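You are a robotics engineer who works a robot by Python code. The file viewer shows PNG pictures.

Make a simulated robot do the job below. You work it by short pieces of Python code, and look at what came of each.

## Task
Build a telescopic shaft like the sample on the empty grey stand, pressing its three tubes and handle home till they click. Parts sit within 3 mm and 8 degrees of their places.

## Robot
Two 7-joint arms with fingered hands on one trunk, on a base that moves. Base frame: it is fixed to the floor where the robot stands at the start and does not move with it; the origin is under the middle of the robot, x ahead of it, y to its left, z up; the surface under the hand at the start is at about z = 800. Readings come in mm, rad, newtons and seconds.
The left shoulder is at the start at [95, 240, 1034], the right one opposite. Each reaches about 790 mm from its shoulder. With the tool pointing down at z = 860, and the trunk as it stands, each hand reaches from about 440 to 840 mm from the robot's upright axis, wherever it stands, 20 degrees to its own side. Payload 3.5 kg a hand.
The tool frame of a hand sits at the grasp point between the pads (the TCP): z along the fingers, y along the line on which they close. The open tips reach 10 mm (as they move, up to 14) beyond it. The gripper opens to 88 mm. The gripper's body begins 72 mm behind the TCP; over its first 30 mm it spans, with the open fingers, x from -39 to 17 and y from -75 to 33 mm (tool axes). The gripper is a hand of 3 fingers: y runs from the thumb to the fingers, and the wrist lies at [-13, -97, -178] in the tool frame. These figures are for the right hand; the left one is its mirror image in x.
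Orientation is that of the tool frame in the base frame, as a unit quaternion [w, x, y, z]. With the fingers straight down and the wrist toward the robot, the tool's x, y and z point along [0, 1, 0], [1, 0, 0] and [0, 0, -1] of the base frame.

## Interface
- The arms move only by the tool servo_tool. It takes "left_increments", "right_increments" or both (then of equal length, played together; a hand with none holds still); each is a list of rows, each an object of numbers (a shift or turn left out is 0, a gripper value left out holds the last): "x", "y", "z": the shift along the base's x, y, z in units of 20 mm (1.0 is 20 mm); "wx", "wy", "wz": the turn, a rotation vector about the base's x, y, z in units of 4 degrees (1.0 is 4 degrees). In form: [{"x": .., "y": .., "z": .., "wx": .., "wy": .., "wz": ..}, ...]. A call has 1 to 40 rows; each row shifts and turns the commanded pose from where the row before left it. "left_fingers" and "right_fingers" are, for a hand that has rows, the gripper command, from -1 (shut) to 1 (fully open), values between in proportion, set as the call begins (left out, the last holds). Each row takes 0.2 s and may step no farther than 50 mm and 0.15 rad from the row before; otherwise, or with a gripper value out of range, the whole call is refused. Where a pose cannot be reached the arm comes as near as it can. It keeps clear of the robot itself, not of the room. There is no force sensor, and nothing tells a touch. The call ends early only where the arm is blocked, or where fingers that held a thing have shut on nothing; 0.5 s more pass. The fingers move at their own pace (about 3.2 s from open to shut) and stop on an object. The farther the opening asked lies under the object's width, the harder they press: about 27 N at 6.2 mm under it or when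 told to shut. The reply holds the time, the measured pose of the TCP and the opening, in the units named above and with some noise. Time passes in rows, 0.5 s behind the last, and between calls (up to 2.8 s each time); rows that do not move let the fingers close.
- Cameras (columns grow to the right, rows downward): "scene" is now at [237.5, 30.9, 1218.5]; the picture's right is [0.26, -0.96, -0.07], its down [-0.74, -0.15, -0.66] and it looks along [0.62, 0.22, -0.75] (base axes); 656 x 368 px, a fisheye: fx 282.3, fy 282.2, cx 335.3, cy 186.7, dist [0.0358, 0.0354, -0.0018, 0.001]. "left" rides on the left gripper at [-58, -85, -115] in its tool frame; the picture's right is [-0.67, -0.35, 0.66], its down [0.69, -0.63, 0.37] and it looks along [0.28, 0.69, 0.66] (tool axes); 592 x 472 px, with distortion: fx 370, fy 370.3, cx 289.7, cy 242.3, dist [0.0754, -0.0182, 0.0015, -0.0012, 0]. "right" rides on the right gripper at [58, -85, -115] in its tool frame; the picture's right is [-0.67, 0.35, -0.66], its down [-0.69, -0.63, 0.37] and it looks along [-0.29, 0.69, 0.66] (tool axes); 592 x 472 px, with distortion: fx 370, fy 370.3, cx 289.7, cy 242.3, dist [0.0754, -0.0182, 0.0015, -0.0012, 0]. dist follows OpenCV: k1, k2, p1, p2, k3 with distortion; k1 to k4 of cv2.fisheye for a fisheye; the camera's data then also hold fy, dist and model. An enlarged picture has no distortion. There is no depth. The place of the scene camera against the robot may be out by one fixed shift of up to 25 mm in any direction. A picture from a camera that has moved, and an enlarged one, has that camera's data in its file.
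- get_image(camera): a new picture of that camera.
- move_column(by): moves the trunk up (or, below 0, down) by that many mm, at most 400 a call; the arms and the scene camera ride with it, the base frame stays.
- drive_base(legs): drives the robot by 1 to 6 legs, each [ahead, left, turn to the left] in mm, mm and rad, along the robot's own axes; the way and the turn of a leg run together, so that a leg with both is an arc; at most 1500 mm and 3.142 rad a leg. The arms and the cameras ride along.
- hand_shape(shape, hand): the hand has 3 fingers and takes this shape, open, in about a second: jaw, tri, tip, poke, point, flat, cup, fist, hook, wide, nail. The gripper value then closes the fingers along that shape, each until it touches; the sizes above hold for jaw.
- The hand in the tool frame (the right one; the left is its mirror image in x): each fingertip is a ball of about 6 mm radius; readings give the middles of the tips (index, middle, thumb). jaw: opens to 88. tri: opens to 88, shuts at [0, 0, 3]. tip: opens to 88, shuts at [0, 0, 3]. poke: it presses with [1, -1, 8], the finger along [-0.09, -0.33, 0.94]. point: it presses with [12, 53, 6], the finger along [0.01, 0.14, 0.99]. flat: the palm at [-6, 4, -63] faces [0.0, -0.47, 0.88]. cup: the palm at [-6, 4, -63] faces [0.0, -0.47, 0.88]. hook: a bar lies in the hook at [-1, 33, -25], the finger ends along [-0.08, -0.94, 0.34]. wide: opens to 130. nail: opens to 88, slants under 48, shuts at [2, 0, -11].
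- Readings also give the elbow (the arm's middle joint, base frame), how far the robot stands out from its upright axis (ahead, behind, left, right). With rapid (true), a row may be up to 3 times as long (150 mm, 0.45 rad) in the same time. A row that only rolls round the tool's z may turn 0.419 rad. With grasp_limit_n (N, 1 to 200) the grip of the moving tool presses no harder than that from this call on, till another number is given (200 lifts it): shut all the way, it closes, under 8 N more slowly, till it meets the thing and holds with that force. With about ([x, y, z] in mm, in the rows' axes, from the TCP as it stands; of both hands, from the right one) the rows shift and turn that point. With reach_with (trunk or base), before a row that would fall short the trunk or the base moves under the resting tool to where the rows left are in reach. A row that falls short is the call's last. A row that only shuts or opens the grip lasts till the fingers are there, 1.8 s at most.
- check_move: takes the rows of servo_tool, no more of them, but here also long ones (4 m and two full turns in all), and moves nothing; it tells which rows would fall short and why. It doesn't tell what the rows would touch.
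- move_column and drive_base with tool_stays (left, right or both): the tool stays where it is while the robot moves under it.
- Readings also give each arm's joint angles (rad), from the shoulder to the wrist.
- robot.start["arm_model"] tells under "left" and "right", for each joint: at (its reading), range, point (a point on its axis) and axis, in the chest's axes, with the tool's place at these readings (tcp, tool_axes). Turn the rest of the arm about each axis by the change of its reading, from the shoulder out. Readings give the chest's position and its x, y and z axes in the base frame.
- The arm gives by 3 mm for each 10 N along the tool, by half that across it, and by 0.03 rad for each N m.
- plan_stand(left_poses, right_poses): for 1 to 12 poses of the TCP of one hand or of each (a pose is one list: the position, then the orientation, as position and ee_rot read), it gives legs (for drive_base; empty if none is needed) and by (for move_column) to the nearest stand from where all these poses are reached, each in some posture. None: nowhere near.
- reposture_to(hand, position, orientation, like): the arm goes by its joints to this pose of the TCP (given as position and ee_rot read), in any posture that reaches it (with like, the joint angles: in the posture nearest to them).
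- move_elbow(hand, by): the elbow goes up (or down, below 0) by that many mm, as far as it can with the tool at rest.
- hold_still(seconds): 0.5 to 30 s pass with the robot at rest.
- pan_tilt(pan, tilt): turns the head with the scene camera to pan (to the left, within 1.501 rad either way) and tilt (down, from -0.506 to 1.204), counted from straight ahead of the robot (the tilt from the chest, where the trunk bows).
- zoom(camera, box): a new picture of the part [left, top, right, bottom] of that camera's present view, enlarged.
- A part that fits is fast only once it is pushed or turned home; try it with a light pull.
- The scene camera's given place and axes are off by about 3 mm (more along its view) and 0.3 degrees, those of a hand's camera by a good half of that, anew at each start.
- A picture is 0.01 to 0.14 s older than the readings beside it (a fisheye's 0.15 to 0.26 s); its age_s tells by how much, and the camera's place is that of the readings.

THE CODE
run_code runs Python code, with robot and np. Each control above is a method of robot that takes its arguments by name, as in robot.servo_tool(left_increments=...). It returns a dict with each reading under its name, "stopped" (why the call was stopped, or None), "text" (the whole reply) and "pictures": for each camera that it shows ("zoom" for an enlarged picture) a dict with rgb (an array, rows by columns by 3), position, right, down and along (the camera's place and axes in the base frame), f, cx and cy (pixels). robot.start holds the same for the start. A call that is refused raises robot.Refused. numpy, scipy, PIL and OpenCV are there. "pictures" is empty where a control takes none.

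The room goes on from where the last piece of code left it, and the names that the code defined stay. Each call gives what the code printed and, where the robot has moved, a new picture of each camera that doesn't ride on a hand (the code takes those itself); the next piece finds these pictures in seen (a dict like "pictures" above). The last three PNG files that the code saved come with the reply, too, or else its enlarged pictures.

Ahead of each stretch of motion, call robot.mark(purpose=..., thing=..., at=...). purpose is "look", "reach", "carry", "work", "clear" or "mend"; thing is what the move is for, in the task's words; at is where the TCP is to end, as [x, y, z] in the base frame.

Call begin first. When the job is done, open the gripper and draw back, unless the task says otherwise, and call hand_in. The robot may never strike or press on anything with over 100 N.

Request:
begin()

```text
The code runs in /workdir/runs/start0.
time_s: 0.0
left_position: [396.2, 366.1, 1134.1]
left_ee_rot: [0.0, 0.707, 0.707, -0.001]
left_grip_width: 87.6
left_shape: jaw
left_fingertips: [[-5.5, 49.3, 1.8], [9.1, 50.8, 3.4], [-0.5, -50.9, 1.0]]
left_joint angles: [0.185, 1.822, 1.004, 1.976, 2.553, -2.159, 1.401]
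left_elbow: [134.1, 524.9, 1130.1]
right_position: [404.5, -20.4, 1082.9]
right_ee_rot: [0.0, 0.707, 0.707, 0.0]
right_grip_width: 87.7
right_shape: jaw
right_fingertips: [[5.1, 48.6, 1.9], [-9.7, 49.7, 2.7], [0.0, -50.3, 0.5]]
right_joint angles: [2.477, 0.946, -1.3, 2.117, -2.103, 1.979, -2.07]
right_elbow: [326.1, -319.8, 1256.5]
trunk travel left (down, up): [-130.0, 325.0]
robot x, y, heading: [2.0, 0.0, -0.005]
stands out: [468.0, 239.0, 595.0, 375.0]
chest position: [55.6, 1.5, 1044.5]
chest axes: [[0.9609, -0.0003, -0.277], [0.0, 1.0, -0.0012], [0.277, 0.0012, 0.9609]]
head pan, tilt: [0.271, 0.579]
at 0 s; pictures: scene
```

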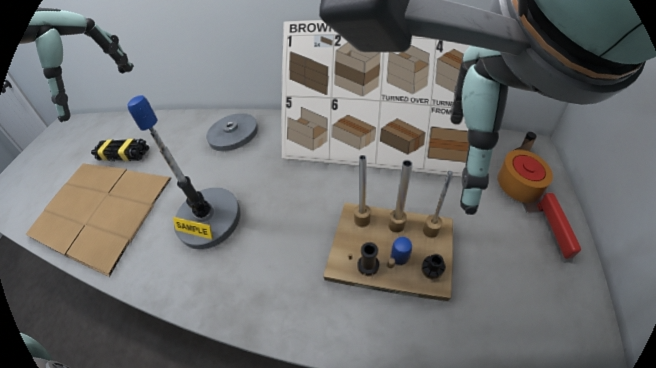

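```python
from PIL import Image
import cv2, json
s=robot.start
for k,v in s.items():
    if k not in('pictures','text'): print(k,v)
p=s['pictures']['scene']
print({k:v for k,v in p.items() if k!='rgb'})
z1=robot.zoom(camera='scene',box=[110,80,270,260])
z2=robot.zoom(camera='scene',box=[310,140,480,310])
z3=robot.zoom(camera='scene',box=[195,100,275,160])
for z in (z1,z2,z3):
    print({k:(v if k!='rgb' else v.shape) for k,v in z['pictures']['zoom'].items()})
print(z1['text'])
```

```text
stopped None
time_s 0.0
left_position [396.2, 366.1, 1134.1]
left_ee_rot [0.0, 0.707, 0.707, -0.001]
left_grip_width 87.6
left_shape jaw
left_fingertips [[-5.5, 49.3, 1.8], [9.1, 50.8, 3.4], [-0.5, -50.9, 1.0]]
left_joint angles [0.185, 1.822, 1.004, 1.976, 2.553, -2.159, 1.401]
left_elbow [134.1, 524.9, 1130.1]
right_position [404.5, -20.4, 1082.9]
right_ee_rot [0.0, 0.707, 0.707, 0.0]
right_grip_width 87.7
right_shape jaw
right_fingertips [[5.1, 48.6, 1.9], [-9.7, 49.7, 2.7], [0.0, -50.3, 0.5]]
right_joint angles [2.477, 0.946, -1.3, 2.117, -2.103, 1.979, -2.07]
right_elbow [326.1, -319.8, 1256.5]
trunk travel left (down, up) [-130.0, 325.0]
robot x, y, heading [2.0, 0.0, -0.005]
stands out [468.0, 239.0, 595.0, 375.0]
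chest position [55.6, 1.5, 1044.5]
chest axes [[0.9609, -0.0003, -0.277], [0.0, 1.0, -0.0012], [0.277, 0.0012, 0.9609]]
head pan, tilt [0.271, 0.579]
arm_model {'left': {'at': [0.185, 1.82143, 1.00391, 1.97606, 2.55359, -2.1595, 1.40167], 'range': [[-1.15192, 2.96706], [-0.40143, 2.56563], [-2.56563, 2.56563], [0.03491, 2.51327], [-2.86234, 2.86234], [-2.86234, 2.86234], [-3.00197, 3.00197]], 'point': [[36.3, 171.7, 0.7], [39.9, 239.0, 1.1], [40.7, 326.5, 23.7], [53.0, 523.8, 102.3], [88.3, 492.1, 185.7], [153.8, 375.9, 327.1], [197.8, 376.0, 294.2]], 'axis': [[0.0013, -0.955, -0.2967], [0.9824, -0.0542, 0.1788], [-0.0079, -0.9682, -0.2499], [0.9289, 0.0854, -0.3602], [-0.337, 0.5978, -0.7274], [-0.9115, -0.1454, -0.3848], [-0.8012, -0.0015, 0.5984]], 'slides': [False, False, False, False, False, False, False], 'tcp': [296.5, 363.6, 183.5], 'tool_axes': [[-0.0004, 1.0, 0.002], [0.9601, -0.0002, 0.2797], [0.2797, 0.002, -0.9601]]}, 'right': {'at': [2.47749, 0.94649, -1.30027, 2.11726, -2.10347, 1.9799, -2.07048], 'range': [[-1.15192, 2.96706], [-0.40143, 2.56563], [-2.56563, 2.56563], [0.03491, 2.51327], [-2.86234, 2.86234], [-2.86234, 2.86234], [-3.00197, 3.00197]], 'point': [[36.4, -174.3, 0.3], [48.6, -231.2, 34.3], [92.8, -266.5, 104.7], [200.3, -322.3, 279.7], [202.6, -227.8, 296.2], [177.4, -35.9, 278.6], [221.4, -35.8, 245.6]], 'axis': [[-0.0006, -0.9557, 0.2944], [0.7894, -0.1812, -0.5865], [0.4896, -0.3906, 0.7796], [-0.8597, -0.0666, 0.5065], [-0.1298, 0.9874, -0.0904], [-0.0555, 0.4162, -0.9076], [0.8005, 0.0017, -0.5993]], 'slides': [False, False, False, False, False, False, False], 'tcp': [320.0, -22.9, 134.8], 'tool_axes': [[-0.001, 1.0, 0.0014], [0.9604, 0.0006, 0.2787], [0.2787, 0.0016, -0.9604]]}}
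{'position': array([ 237.5,   30.9, 1218.5]), 'right': array([ 0.2562, -0.9639, -0.0726]), 'down': array([-0.7392, -0.1469, -0.6573]), 'along': array([ 0.6228,  0.2221, -0.7502]), 'f': 282.3, 'cx': 335.3, 'cy': 186.7, 'fy': 282.2, 'dist': array([ 0.0358,  0.0354, -0.0018,  0.001 ]), 'model': 'fisheye', 'age_s': 0.2}
{'position': array([ 237.5,   30.9, 1218.5]), 'right': array([ 0.2562, -0.9639, -0.0726]), 'down': array([-0.7392, -0.1469, -0.6573]), 'along': array([ 0.6228,  0.2221, -0.7502]), 'f': 812.1, 'cx': 838.2, 'cy': 392.8, 'age_s': 0.2, 'rgb': (656, 656, 3)}
{'position': array([ 237.5,   30.9, 1218.5]), 'right': array([ 0.2562, -0.9639, -0.0726]), 'down': array([-0.7392, -0.1469, -0.6573]), 'along': array([ 0.6228,  0.2221, -0.7502]), 'f': 958.4, 'cx': 91.1, 'cy': 173.7, 'age_s': 0.2, 'rgb': (656, 656, 3)}
{'position': array([ 237.5,   30.9, 1218.5]), 'right': array([ 0.2562, -0.9639, -0.0726]), 'down': array([-0.7392, -0.1469, -0.6573]), 'along': array([ 0.6228,  0.2221, -0.7502]), 'f': 1963.0, 'cx': 1082.0, 'cy': 756.7, 'age_s': 0.2, 'rgb': (656, 656, 3)}
2.88 times; it has an f, cx and cy of its own
at 0 s; pictures: 002_zoom.png, 003_zoom.png, 004_zoom.png
```

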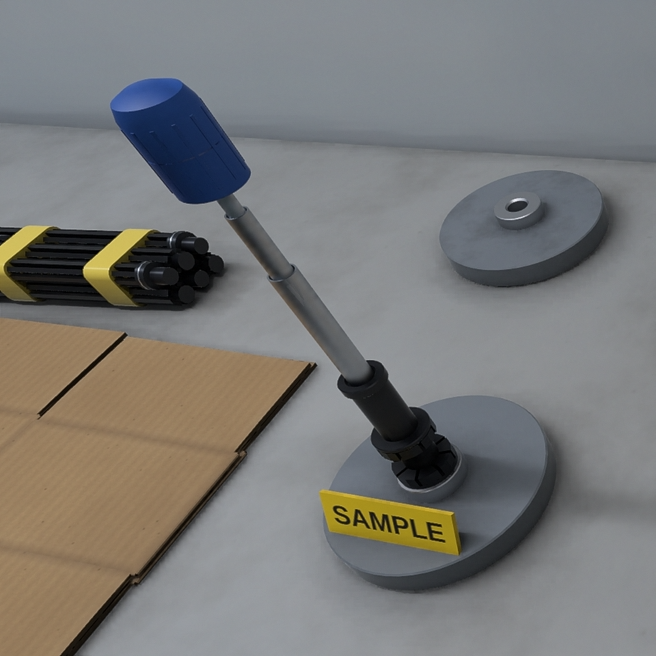

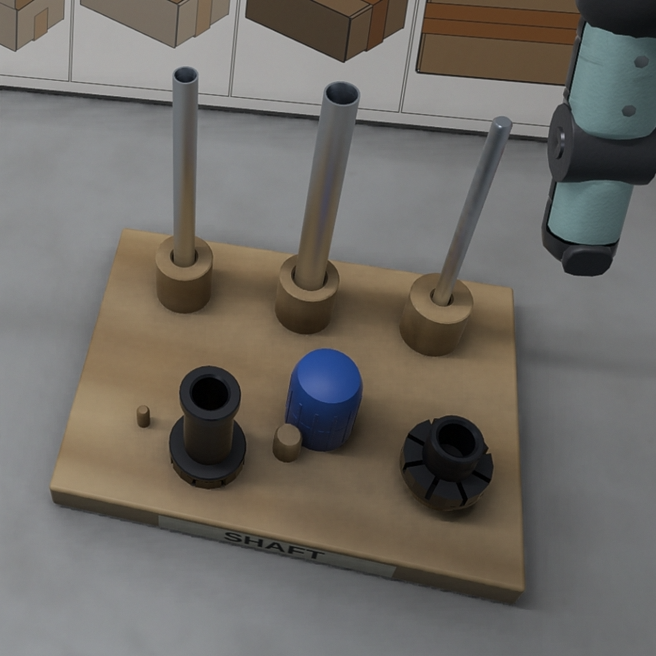

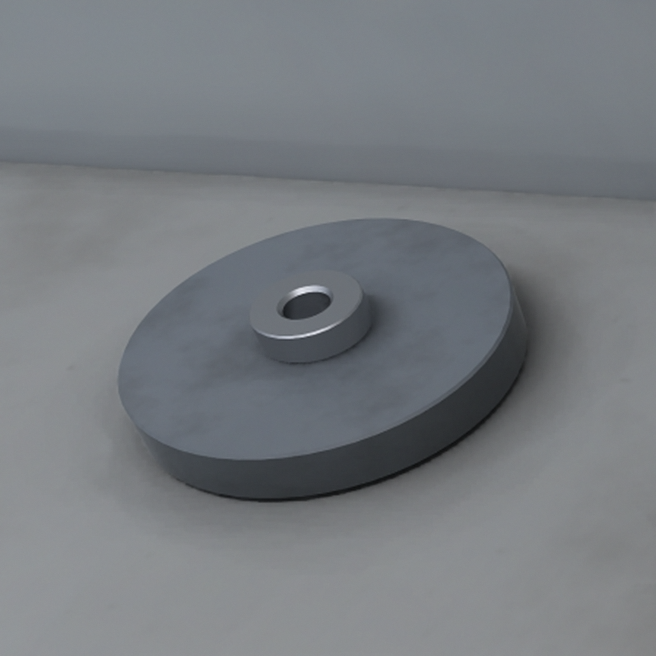

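```python
def zz(box,cam='scene'):
    return robot.zoom(camera=cam,box=box)['pictures']['zoom']
a1=zz([170,170,225,225])
a2=zz([345,230,400,285])
a3=zz([408,240,458,290])
```

```text
at 0 s; pictures: 005_zoom.png, 006_zoom.png, 007_zoom.png
```

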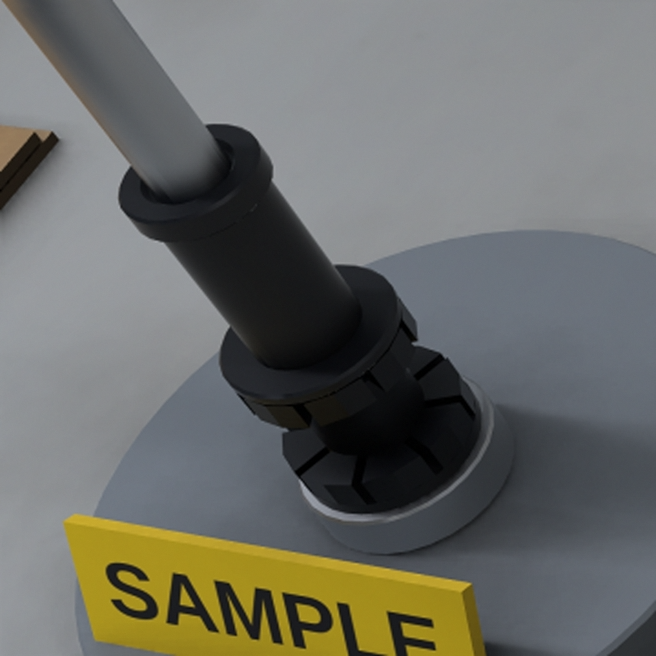

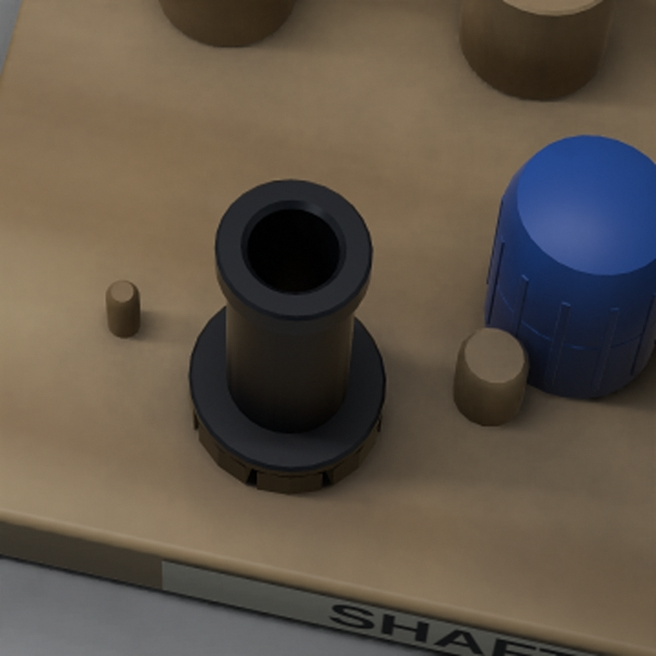

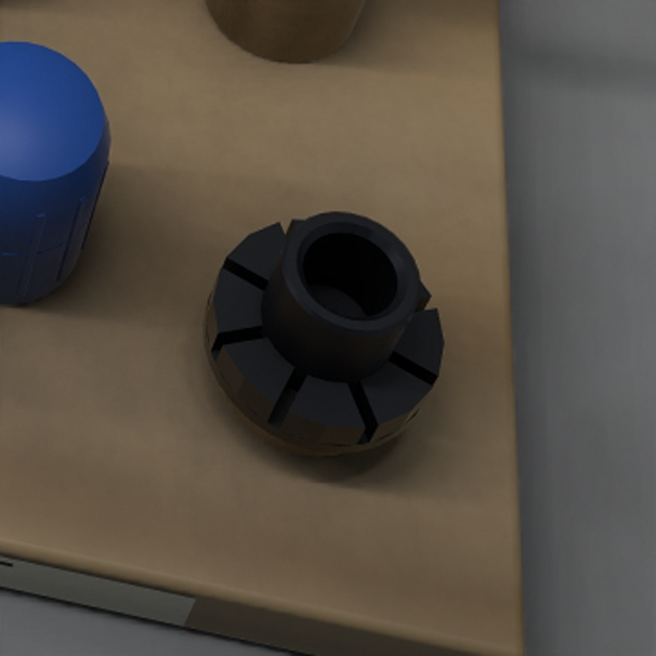

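```python
L0=robot.get_image(camera='left')['pictures']['left']
R0=robot.get_image(camera='right')['pictures']['right']
Image.fromarray(L0['rgb']).save('L0.png');Image.fromarray(R0['rgb']).save('R0.png')
for p in (L0,R0): print({k:v for k,v in p.items() if k!='rgb'})
a4=zz([115,85,195,185]);Image.fromarray(a4['rgb']).save('a4.png')
```

```text
{'position': array([ 310.3,  309.6, 1250.1]), 'right': array([-0.3483, -0.6711, -0.6544]), 'down': array([-0.6288,  0.6851, -0.368 ]), 'along': array([ 0.6952,  0.2833, -0.6606]), 'f': 370.0, 'cx': 289.7, 'cy': 242.3, 'fy': 370.3, 'dist': array([ 0.0754, -0.0182,  0.0015, -0.0012,  0.    ]), 'model': 'radial', 'age_s': 0.025}
{'position': array([ 320.1,   37.8, 1197.7]), 'right': array([ 0.3512, -0.6688,  0.6553]), 'down': array([-0.6301, -0.6864, -0.363 ]), 'along': array([ 0.6925, -0.2855, -0.6625]), 'f': 370.0, 'cx': 289.7, 'cy': 242.3, 'fy': 370.3, 'dist': array([ 0.0754, -0.0182,  0.0015, -0.0012,  0.    ]), 'model': 'radial', 'age_s': 0.046}
at 0 s; pictures: L0.png, R0.png, a4.png
```

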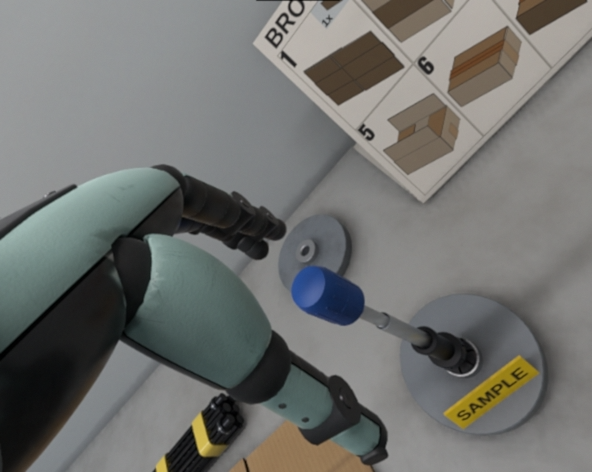

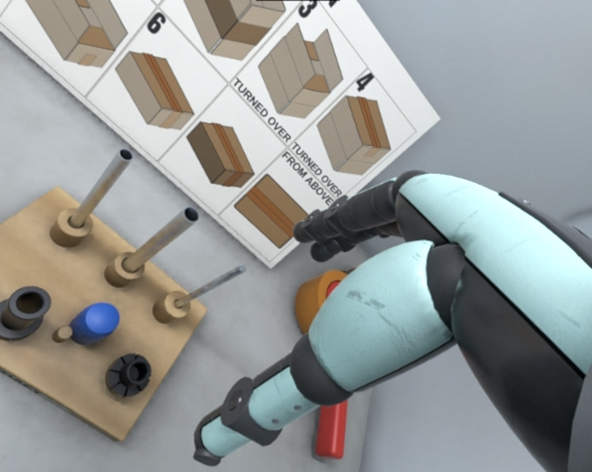

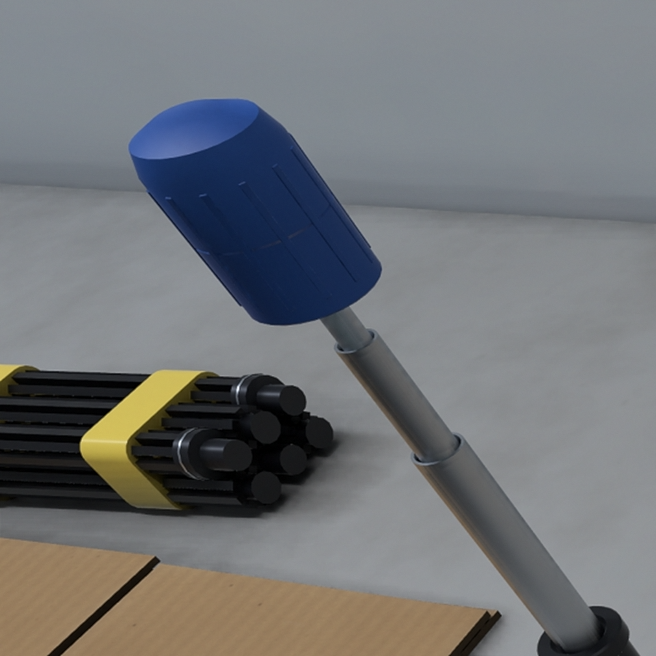

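```python
b1=zz([265,205,365,305],'left')
b2=zz([395,290,505,400],'left')
b3=zz([280,240,440,400],'left')
for p in (b1,b2,b3): print({k:v for k,v in p.items() if k!='rgb'},p['rgb'].shape)
```

```text
{'position': array([ 310.3,  309.6, 1250.1]), 'right': array([-0.3483, -0.6711, -0.6544]), 'down': array([-0.6288,  0.6851, -0.368 ]), 'along': array([ 0.6952,  0.2833, -0.6606]), 'f': 1767.2, 'cx': 175.3, 'cy': 177.8, 'age_s': 0.025} (476, 592, 3)
{'position': array([ 310.3,  309.6, 1250.1]), 'right': array([-0.3483, -0.6711, -0.6544]), 'down': array([-0.6288,  0.6851, -0.368 ]), 'along': array([ 0.6952,  0.2833, -0.6606]), 'f': 1629.0, 'cx': -395.9, 'cy': -204.5, 'age_s': 0.025} (476, 592, 3)
{'position': array([ 310.3,  309.6, 1250.1]), 'right': array([-0.3483, -0.6711, -0.6544]), 'down': array([-0.6288,  0.6851, -0.368 ]), 'along': array([ 0.6952,  0.2833, -0.6606]), 'f': 1117.3, 'cx': 86.0, 'cy': 7.1, 'age_s': 0.025} (476, 592, 3)
at 0 s; pictures: 011_zoom.png, 012_zoom.png, 013_zoom.png
```

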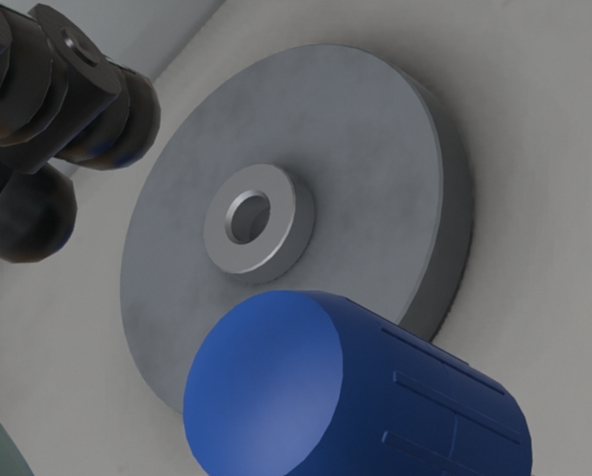

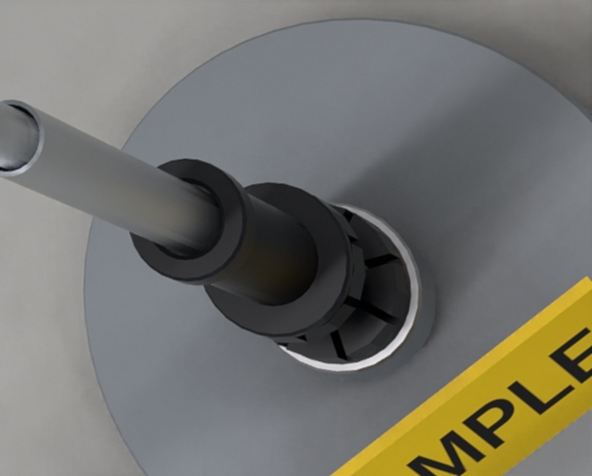

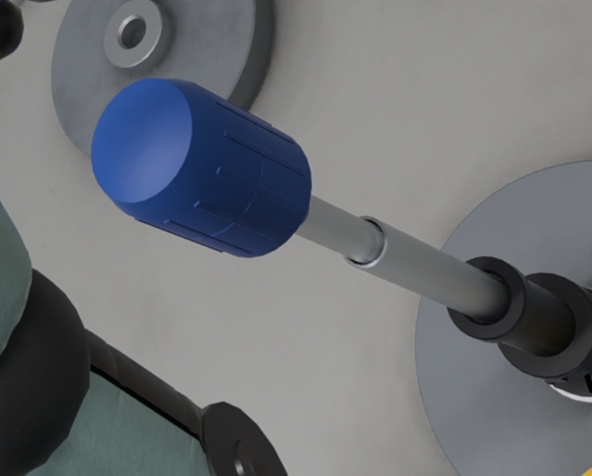

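```python
c1=zz([40,135,260,355],'right')
c2=zz([0,260,130,390],'right')
c3=zz([85,335,175,425],'right')
for p in (c1,c2,c3): print({k:v for k,v in p.items() if k!='rgb'},p['rgb'].shape)
```

```text
{'position': array([ 320.1,   37.8, 1197.7]), 'right': array([ 0.3512, -0.6688,  0.6553]), 'down': array([-0.6301, -0.6864, -0.363 ]), 'along': array([ 0.6925, -0.2855, -0.6625]), 'f': 807.1, 'cx': 592.1, 'cy': 232.5, 'age_s': 0.046} (476, 592, 3)
{'position': array([ 320.1,   37.8, 1197.7]), 'right': array([ 0.3512, -0.6688,  0.6553]), 'down': array([-0.6301, -0.6864, -0.363 ]), 'along': array([ 0.6925, -0.2855, -0.6625]), 'f': 1386.7, 'cx': 1099.9, 'cy': -62.8, 'age_s': 0.046} (476, 592, 3)
{'position': array([ 320.1,   37.8, 1197.7]), 'right': array([ 0.3512, -0.6688,  0.6553]), 'down': array([-0.6301, -0.6864, -0.363 ]), 'along': array([ 0.6925, -0.2855, -0.6625]), 'f': 2002.7, 'cx': 1138.0, 'cy': -487.5, 'age_s': 0.046} (476, 592, 3)
at 0 s; pictures: 014_zoom.png, 015_zoom.png, 016_zoom.png
```

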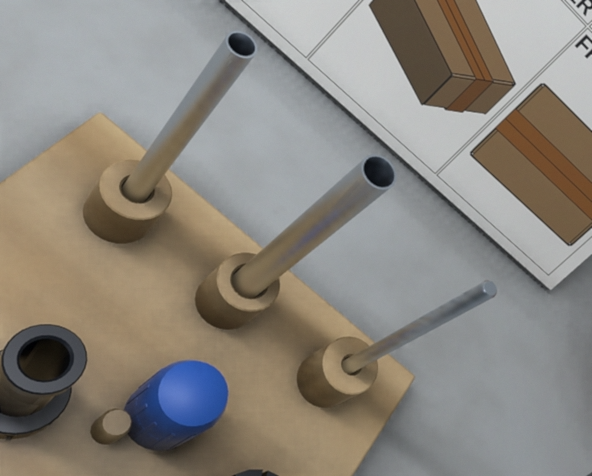

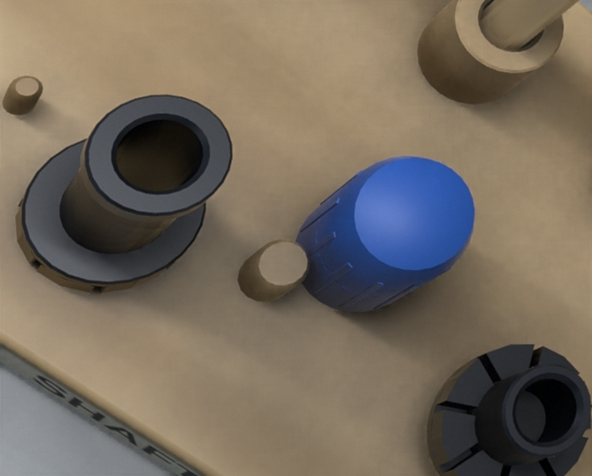

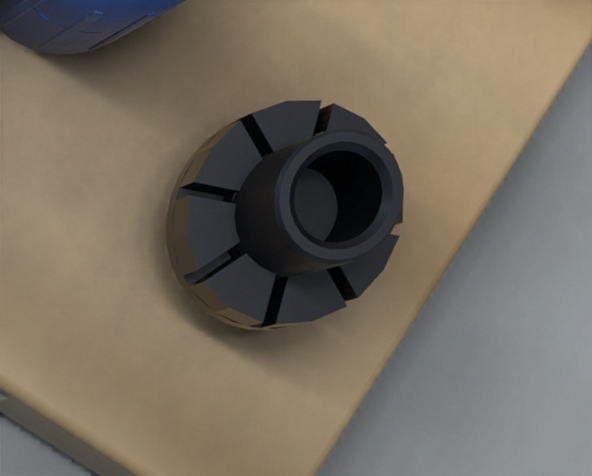

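```python
from scipy.spatial.transform import Rotation as Rot
from scipy.optimize import least_squares
np.set_printoptions(precision=2,suppress=True,linewidth=150)
def axes(p): return np.stack([p['right'],p['down'],p['along']],1)
def KD(p):
    K=np.array([[p['f'],0,p['cx']],[0,p.get('fy',p['f']),p['cy']],[0,0,1.]])
    return K,p.get('dist')
def ray(p,u,v):
    K,D=KD(p)
    pt=np.array([[[u,v]]],float)
    if D is None: n=np.array([(u-K[0,2])/K[0,0],(v-K[1,2])/K[1,1]])
    elif p.get('model')=='fisheye': n=cv2.fisheye.undistortPoints(pt,K,np.array(D))[0,0]
    else: n=cv2.undistortPoints(pt,K,np.array(D))[0,0]
    d=axes(p)@np.array([n[0],n[1],1.]); return np.array(p['position'],float),d/np.linalg.norm(d)
def proj(p,X):
    X=np.atleast_2d(np.array(X,float)); K,D=KD(p)
    Xc=(X-p['position'])@axes(p)
    if D is None: return np.stack([Xc[:,0]/Xc[:,2]*K[0,0]+K[0,2],Xc[:,1]/Xc[:,2]*K[1,1]+K[1,2]],1)
    if p.get('model')=='fisheye': return cv2.fisheye.projectPoints(Xc[None],np.zeros(3),np.zeros(3),K,np.array(D))[0][0]
    return cv2.projectPoints(Xc,np.zeros(3),np.zeros(3),K,np.array(D))[0][:,0]
def onz(p,u,v,z):
    o,d=ray(p,u,v); return o+d*(z-o[2])/d[2]
def tri(*obs):
    A=np.zeros((3,3));b=np.zeros(3);rs=[ray(*o) for o in obs]
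    for o,d in rs:
        M=np.eye(3)-np.outer(d,d);A+=M;b+=M@o
    X=np.linalg.solve(A,b)
    return X,[round(float(np.linalg.norm(np.cross(X-o,d))),2) for o,d in rs]
Z1,Z2,Z3=[z['pictures']['zoom'] for z in (z1,z2,z3)]
print('mid top',tri((Z2,185,75),(c1,240,45)))
print('big top',tri((Z2,341,94),(c1,377,171)))
print('small top',tri((Z2,502,122),(c1,488,288)))
print('runner top',tri((a2,294,247),(c2,160,154)))
print('hub top',tri((a3,351,269),(c3,340,193)))
print('peg',tri((a2,493,355),(c2,283,262)))
print('peg s',tri((a2,122,291),(c2,27,86)))
print('corner',tri((Z2,123,229),(c1,100,113)),tri((Z2,514,289),(c1,413,377)))
print('stand hole',tri((Z3,306,303),(b1,248,217)))
print('sample handle top',tri((a4,193,127),(b3,141,140)))
print('sample big top',tri((a4,438,450),(b3,366,242)))
print('sample runner top',tri((a1,195,175),(b2,187,221)))
```

```text
mid top (array([508.46,  83.83, 960.37]), [0.51, 0.51])
big top (array([508.65,  23.26, 961.12]), [1.56, 1.56])
small top (array([497.01, -32.58, 969.65]), [2.43, 2.43])
runner top (array([415.28,  55.03, 886.28]), [1.05, 1.05])
hub top (array([424.28, -38.22, 873.54]), [2.07, 2.07])
peg (array([424.35,  23.13, 847.26]), [1.51, 1.51])
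peg s (array([423.28,  84.84, 844.53]), [0.77, 0.77])
corner (array([534.45, 122.12, 819.67]), [0.36, 0.36]) (array([533.06, -71.31, 826.03]), [1.56, 1.56])
stand hole (array([722.81, 477.27, 819.51]), [0.21, 0.21])
sample handle top (array([ 457.47,  389.69, 1072.17]), [1.17, 1.17])
sample big top (array([454.52, 386.76, 980.43]), [1.84, 1.84])
sample runner top (array([454.1 , 386.27, 905.65]), [2.47, 2.47])
at 0 s; pictures: none, as the robot has not moved
```

```python
S0=robot.get_image(camera='scene')['pictures']['scene']
d1=zz([275,75,385,185]); d2=zz([340,20,540,220],'left'); d3=zz([20,0,220,200],'right')
```

```text
at 0 s; pictures: 018_zoom.png, 019_zoom.png, 020_zoom.png
```

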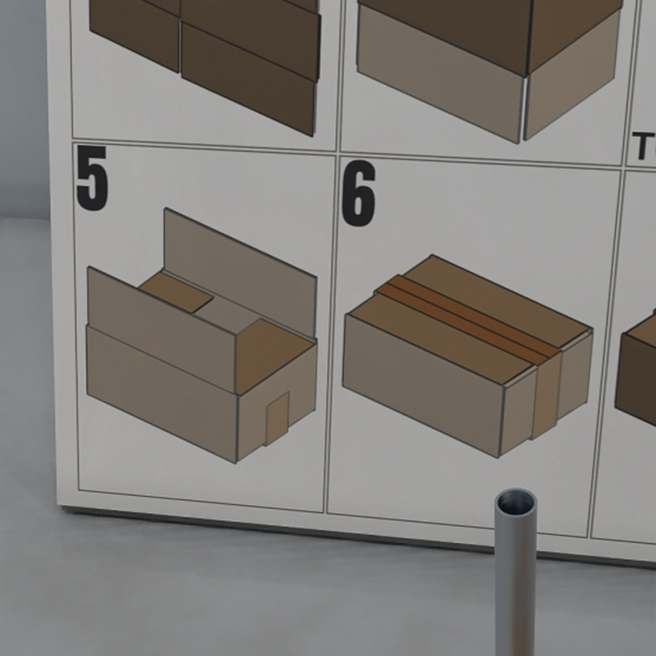

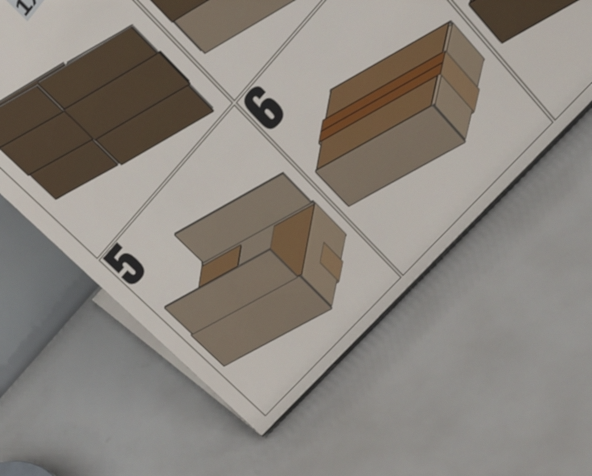

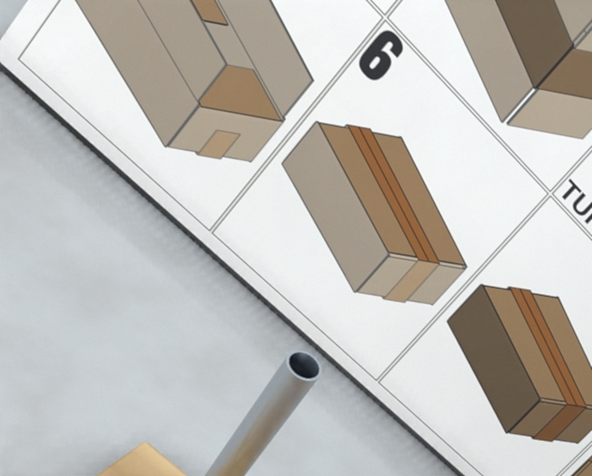

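```python
for p in (Z1,Z2,Z3,a1,a2,a3,a4,d1,S0): p['cam']='s'
for p in (b1,b2,b3,d2,L0): p['cam']='l'
for p in (c1,c2,c3,d3,R0): p['cam']='r'
obs={
'g1':[(d1,338,154),(d2,233,103),(d3,385,18)],
'g2':[(d1,78,490),(d2,265,415),(d3,19,60)],
'g3':[(d1,326,513),(d2,402,275),(d3,213,232)],
'g4':[(d1,589,538),(d2,554,119),(d3,379,380)],
'g5':[(d1,499,457),(d2,464,142),(d3,355,292)],
'g6':[(d1,593,328),(d2,451,21),(d3,466,267)],
'g7':[(d1,236,463),(d2,331,308),(d3,166,146)],
'mid':[(Z2,185,75),(c1,240,45),(d1,516,501),(d3,303,365)],
'big':[(Z2,341,94),(c1,377,171)],
'small':[(Z2,502,122),(c1,488,288)],
'runner':[(a2,294,247),(c2,160,154)],
'hub':[(a3,351,269),(c3,340,193)],
'peg':[(a2,493,355),(c2,283,262)],
'pegs':[(a2,122,291),(c2,27,86)],
'stand':[(Z3,306,303),(b1,248,217)],
'sbig':[(a4,438,450),(b3,366,242)],
'srun':[(a1,195,175),(b2,187,221)],
}
def adj(p,c):
    q=dict(p); R=Rot.from_rotvec(np.radians(c[3:6])).as_matrix()
    q['position']=p['position']+c[:3]
    for k in('right','down','along'): q[k]=R@p[k]
    return q
names=list(obs)
X0=np.array([tri(*obs[n])[0] for n in names])
def res(x):
    cs={'s':x[:6],'l':x[6:12],'r':x[12:18]};X=x[18:].reshape(-1,3);r=[]
    for n,P in zip(names,X):
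        for p,u,v in obs[n]:
            r+=list((proj(adj(p,cs[p['cam']]),P)[0]-[u,v])/max(0.8,p['f']/1500))
    r+=list(x[:3]/15)+list(x[3:6]/.3)+list(x[6:9]/1.7)+list(x[9:12]/.2)+list(x[12:15]/1.7)+list(x[15:18]/.2)
    return np.array(r)
sol=least_squares(res,np.r_[np.zeros(18),X0.ravel()])
print(sol.x[:18].reshape(3,6),np.sqrt(np.mean(sol.fun**2)))
cov=np.linalg.inv(sol.jac.T@sol.jac);sd=np.sqrt(np.diag(cov));print(sd[:18].reshape(3,6))
for n,P,e in zip(names,sol.x[18:].reshape(-1,3),sd[18:].reshape(-1,3)): print(n,P,e)
C0={'s':sol.x[:6],'l':sol.x[6:12],'r':sol.x[12:18]}
```

```text
[[-8.6  -3.98  9.55 -0.05 -0.17  0.32]
 [ 0.91  0.2  -1.22  0.1   0.11 -0.07]
 [-0.8  -0.15  1.1   0.   -0.04 -0.01]] 0.4172884325368233
[[1.88 1.86 1.67 0.16 0.16 0.15]
 [1.42 1.69 1.41 0.17 0.15 0.17]
 [1.42 1.68 1.41 0.15 0.16 0.15]]
g1 [716.21 189.98 924.67] [5.11 1.71 3.96]
g2 [642.91 286.41 811.68] [4.46 2.31 5.4 ]
g3 [649.54 185.54 811.17] [4.55 1.75 5.39]
g4 [655.03  84.52 811.71] [4.78 1.92 5.56]
g5 [667.64 121.62 833.76] [4.81 1.75 5.18]
g6 [693.05  92.38 877.36] [5.09 1.84 4.65]
g7 [655.41 222.67 825.48] [4.57 1.88 5.19]
mid [501.58  81.7  969.89] [3.99 1.73 4.77]
big [504.13  21.98 967.92] [4.32 2.04 5.1 ]
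small [499.26 -35.68 969.08] [4.12 2.78 4.95]
runner [418.3   54.41 876.27] [2.36 1.84 5.68]
hub [428.88 -43.82 860.8 ] [2.52 2.85 5.95]
peg [428.26  20.91 834.57] [2.46 2.14 6.2 ]
pegs [426.91  85.74 831.86] [2.43 1.78 6.16]
stand [708.24 471.52 833.73] [5.99 4.62 5.92]
sbig [447.05 384.34 990.37] [2.07 2.59 3.02]
srun [448.14 385.24 913.89] [2.14 2.71 3.82]
at 0 s; pictures: none, as the robot has not moved
```

```python
def A(p): return adj(p,C0[p['cam']])
Sa=A(S0)
for n,(u,v) in {'edge1':(2,236),'edge2':(100,291),'edge3':(200,334),'edge4':(305,366),'wall1':(62,118),'wall2':(200,109),'wall3':(278,110),'wall4':(555,137),'rightedge':(620,340),'leftedge':(5,168)}.items():
    print(n,onz(Sa,u,v,800))
print(robot.plan_stand.__doc__)
e1=zz([440,130,520,220]); e2=zz([20,30,150,130]); e3=zz([170,150,430,470],'right')
```

```text
edge1 [ 183.82 1108.43  800.  ]
edge2 [222.5  544.87 800.  ]
edge3 [239.85 285.57 800.  ]
edge4 [250.19 108.89 800.  ]
wall1 [ 744.99 1571.78  800.  ]
wall2 [821.35 676.58 800.  ]
wall3 [834.92 393.86 800.  ]
wall4 [ 883.32 -389.82  800.  ]
rightedge [ 354.06 -398.62  800.  ]
leftedge [ 397.3  1610.26  800.  ]
None
at 0 s; pictures: 021_zoom.png, 022_zoom.png, 023_zoom.png
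```

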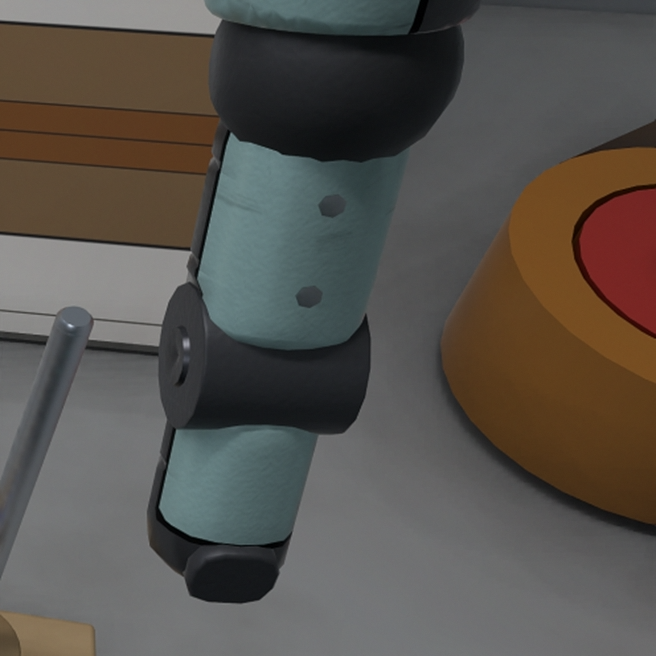

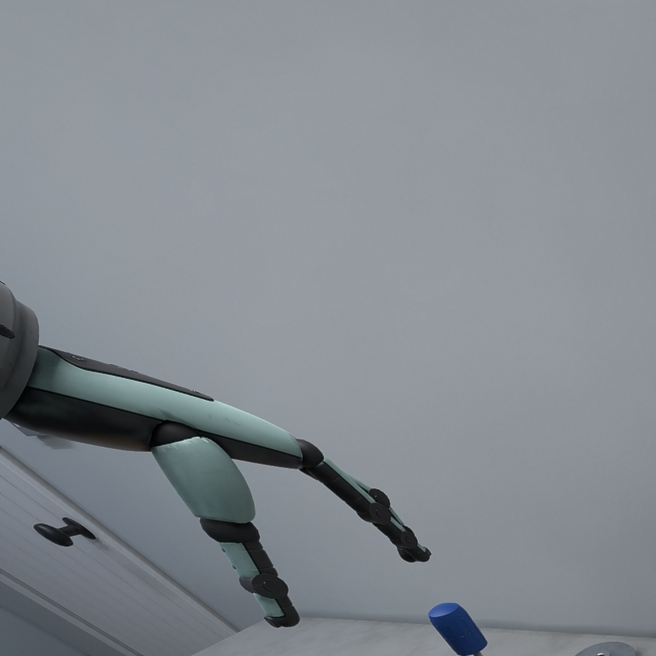

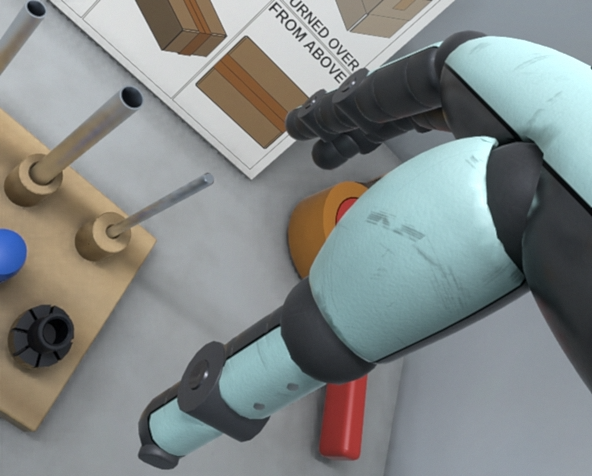

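```python
RD=np.array([[0,1,0],[1,0,0],[0,0,-1.]]).T
def Rz(a): return Rot.from_euler('z',a,degrees=True).as_matrix()
def quat(R):
    q=Rot.from_matrix(R).as_quat(); return [float(q[3]),float(q[0]),float(q[1]),float(q[2])]
def qR(q): return Rot.from_quat([q[1],q[2],q[3],q[0]]).as_matrix()
def pose(p,yaw): return [float(x) for x in p]+quat(Rz(yaw)@RD)
for ys,yt in ((0,-45),(15,-40),(-15,-45),(-30,-50)):
    P=[pose([429,-44,850],yt),pose([500,-36,955],yt),pose([500,82,1150],yt),pose([708,472,855],ys),pose([708,472,1175],ys)]
    r=robot.plan_stand(left_poses=P); print(ys,yt,r['text'])
AM=robot.start['arm_model']
def fk(hand,q,cp,cR):
    m=AM[hand];R=np.eye(3);t=np.zeros(3);pts=[]
    for i in range(7):
        p=np.array(m['point'][i]);a=np.array(m['axis'][i]);pts.append(R@p+t)
        Ri=Rot.from_rotvec(a/np.linalg.norm(a)*(q[i]-m['at'][i])).as_matrix()
        t=R@(p-Ri@p)+t;R=R@Ri
    tcp=R@np.array(m['tcp'])+t;T=R@np.array(m['tool_axes']).T
    return cR@tcp+cp,cR@T,np.array(pts)@cR.T+cp
cp=np.array(s['chest position']);cR=np.array(s['chest axes']).T
print(fk('left',s['left_joint angles'],cp,cR))
print(fk('right',s['right_joint angles'],cp,cR))
```

```text
0 -45 legs: [[0.0, 225.0, 0.0], [0.0, 0.0, -0.524]]
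by: 100.0
15 -40 legs: [[0.0, 225.0, 0.0], [0.0, 0.0, -0.524]]
by: 100.0
-15 -45 legs: [[0.0, 225.0, 0.0], [0.0, 0.0, -0.524]]
by: 100.0
-30 -50 legs: [[0.0, 300.0, 0.0], [0.0, 0.0, -1.047]]
by: 100.0
(array([ 391.41,  365.18, 1138.41]), array([[ 0.,  1.,  0.],
       [ 1., -0.,  0.],
       [ 0.,  0., -1.]]), array([[  90.67,  173.19, 1034.91],
       [  94.24,  240.49, 1034.22],
       [ 101.28,  328.  , 1055.66],
       [ 134.88,  525.35, 1127.65],
       [ 191.89,  493.7 , 1198.04],
       [ 293.98,  377.59, 1315.86],
       [ 327.17,  377.66, 1272.08]]))
(array([ 400.39,  -21.07, 1085.3 ]), array([[-0.,  1.,  0.],
       [ 1.,  0.,  0.],
       [ 0.,  0., -1.]]), array([[  90.66, -172.81, 1034.91],
       [ 111.81, -229.68, 1064.27],
       [ 173.82, -264.87, 1119.69],
       [ 325.68, -320.41, 1258.08],
       [ 332.44, -225.89, 1273.18],
       [ 303.31,  -34.01, 1263.04],
       [ 336.42,  -33.92, 1219.12]]))
at 0 s; pictures: scene
```

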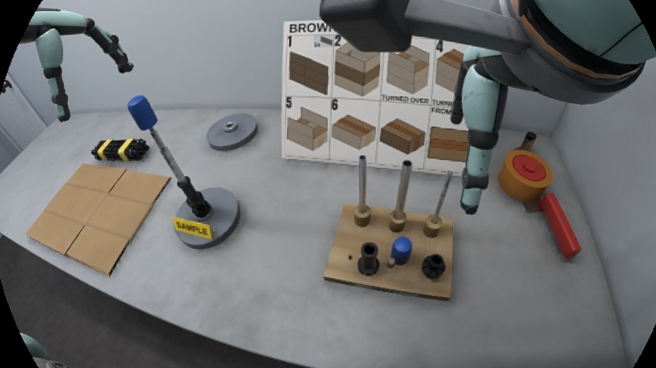

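```python
f1=zz([0,200,170,368]); f2=zz([120,250,300,368])
im=np.clip((S0['rgb']/255.)**0.5*255,0,255).astype(np.uint8)
Image.fromarray(im).resize((1312,736),Image.LANCZOS).save('s.png')
for n,p in(('f1',f1),('f2',f2)): Image.fromarray(np.clip((p['rgb']/255.)**0.6*255,0,255).astype(np.uint8)).save(n+'.png')
```

```text
at 0 s; pictures: s.png, f1.png, f2.png
```

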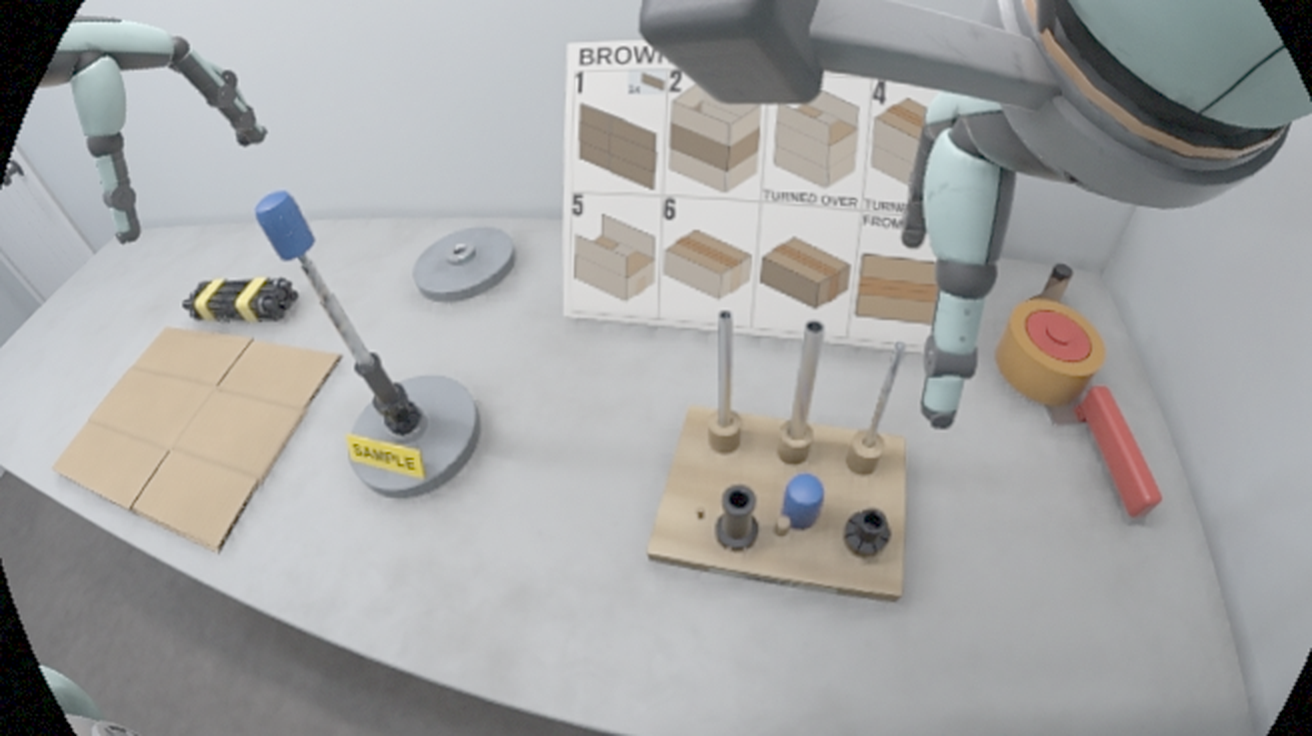

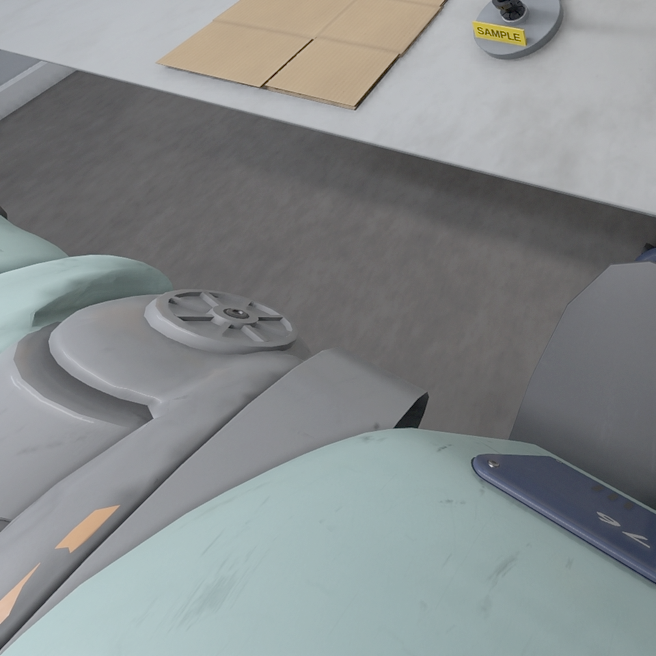

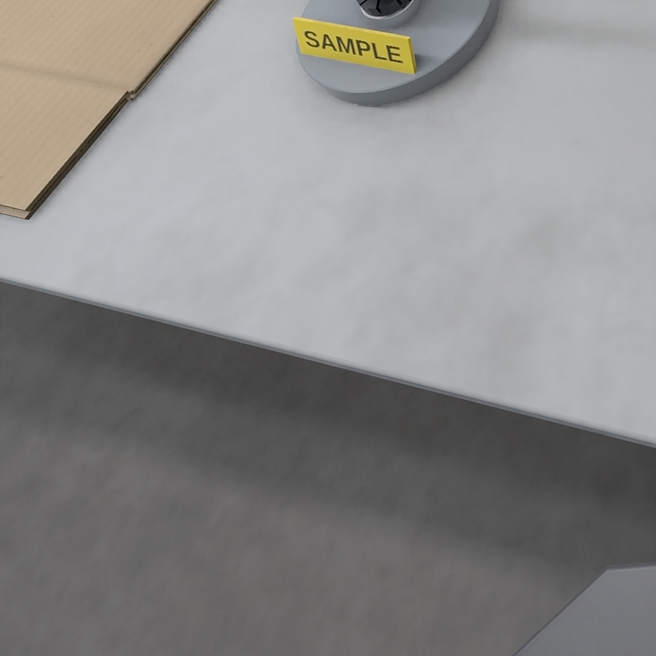

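```python
f3=zz([130,330,400,368])
Image.fromarray(np.clip((f3['rgb']/255.)**0.6*255,0,255).astype(np.uint8)).save('f3.png')
for p in(f1,f2,f3):p['cam']='s'
for z in (0,200,300): print(z,onz(A(f2),608,570,z),onz(A(f2),515,655,z),onz(A(f1),645,247,z))
print(robot.check_move(left_increments=[{'z':1}])['text'])
```

```text
0 [147.21 282.53   0.  ] [ 43.63 364.66  -0.  ] [211.82 198.22   0.  ]
200 [160.52 240.91 200.  ] [ 73.81 309.65 200.  ] [214.6  170.33 200.  ]
300 [167.17 220.09 300.  ] [ 88.89 282.15 300.  ] [215.99 156.38 300.  ]
every row is in reach
left fingertips at the last pose, as now bent (base frame): [[443.0, 360.0, 1154.0], [444.0, 374.0, 1153.0], [344.0, 365.0, 1155.0]]
at 0 s; pictures: scene, f3.png
```

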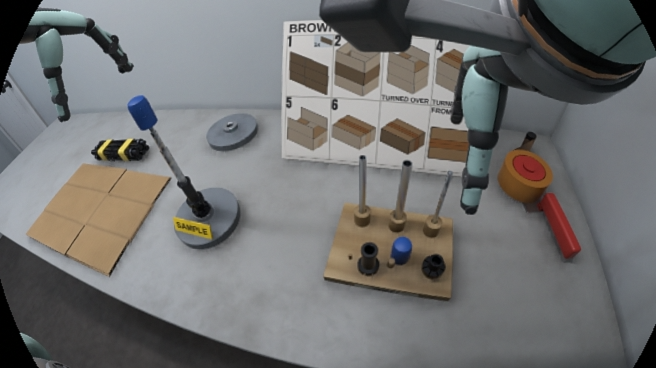

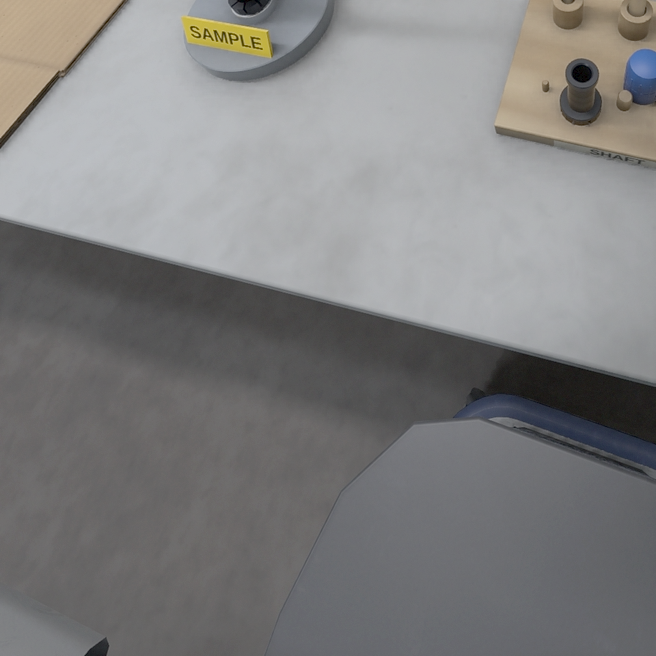

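```python
def rel(p,yaw,b):
    q=Rz(-b[2])@(np.array(p,float)-[b[0],b[1],0]); return pose(q,yaw-b[2])
import time
t0=time.time()
for b in ((-12,200,0),(-12,260,0),(-15,230,-10),(-25,230,-20)):
    out=[]
    for p,y in (([429,-44,850],-50),([500,-36,955],-45),([418,54,865],-45),([500,82,1150],-30),([708,472,855],0),([708,472,1175],0)):
        r=robot.plan_stand(left_poses=[rel(p,y,b)]); out.append((r['legs'],r['by']))
    print(b,out)
print(time.time()-t0)
```

```text
(-12, 200, 0) [([[0.0, -75.0, 0.0]], 0.0), ([[75.0, -75.0, 0.0]], 100.0), ([], 0.0), ([[0.0, 0.0, -0.262]], 100.0), ([[75.0, 0.0, 0.0]], 0.0), ([[0.0, 0.0, -1.047]], 200.0)]
(-12, 260, 0) [([[0.0, -150.0, 0.0]], 0.0), ([[0.0, 0.0, -0.524]], 0.0), ([], 0.0), ([[0.0, -150.0, 0.0]], 100.0), ([[75.0, 0.0, 0.0]], 0.0), ([[0.0, 0.0, -1.047]], 100.0)]
(-15, 230, -10) [([[75.0, 0.0, 0.0]], 0.0), ([[0.0, 0.0, -0.262]], 0.0), ([], 100.0), ([[0.0, 0.0, -0.262]], 0.0), ([], -100.0), ([[0.0, 0.0, -0.524]], 200.0)]
(-25, 230, -20) [([], 0.0), ([[0.0, -75.0, 0.0]], 0.0), ([], 0.0), ([], 100.0), ([], 0.0), ([[75.0, 75.0, 0.0]], 100.0)]
12.387928485870361
at 0 s; pictures: scene
```

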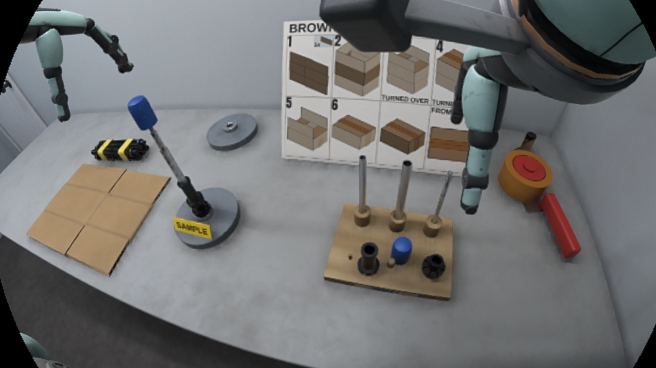

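```python
def row(dp,rv=(0,0,0)):
    return {'x':float(dp[0]/20),'y':float(dp[1]/20),'z':float(dp[2]/20),'wx':float(np.degrees(rv[0])/4),'wy':float(np.degrees(rv[1])/4),'wz':float(np.degrees(rv[2])/4)}
p0=np.array(s['left_position'])
for z in (760,855,1000,1100):
    rows=[row(np.array([560,240,z])-p0)]+[row([10,0,0])]*25
    r=robot.check_move(left_increments=rows); print(z,r['text'][:900]); print()
```

```text
760 left hand would fall short: row 25, 26 (row 25: the arm is stretched; short by 5.0 mm and 0.0 rad; the last pose is in reach with the trunk moved by -100.0 mm; with reach_with the robot looks for a place from which the rows are in reach)
left fingertips at the last pose, as now bent (base frame): [[857.0, 234.0, 760.0], [858.0, 248.0, 759.0], [758.0, 239.0, 761.0]]

855 left hand would fall short: row 26 (row 26: the arm is stretched; short by 5.0 mm and 0.0 rad; the last pose is in reach with the trunk moved by -50.0 mm; with reach_with the robot looks for a place from which the rows are in reach)
left fingertips at the last pose, as now bent (base frame): [[857.0, 234.0, 855.0], [858.0, 248.0, 854.0], [758.0, 239.0, 856.0]]

1000 left hand would fall short: row 25, 26 (row 25: the arm is stretched; short by 9.0 mm and 0.0 rad; no clear posture reaches the last pose from here; it does with the base 100.0 mm ahead and 0.0 to the left; it does with the tool turned by [0.367, -0.367, 0.0] rad about the base axes; with reach_with the robot looks for a place from which the rows are in reach)
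left fingertips at the last pose, as now bent (base frame): [[857.0, 234.0, 1000.0], [858.0, 248.0, 999.0], [758.0, 239.0, 1001.0]]

1100 left hand would fall short: row 22, 23, 24, 25, 26 (row 22: the arm is stretched; short by 10.0 mm and 0.0 rad; no clear posture reaches the last pose from here; it does with the base 100.0 mm ahead and 0.0 to the left; it does with the tool turned by [0.0, -0.524, 0.0] rad about the base axes; with reach_with the robot looks for a place from which the rows are in reach)
left fingertips at the last pose, as now bent (base frame): [[857.0, 234.0, 1100.0], [858.0, 248.0, 1099.0], [758.0, 239.0, 1101.0]]
at 0 s; pictures: scene
```

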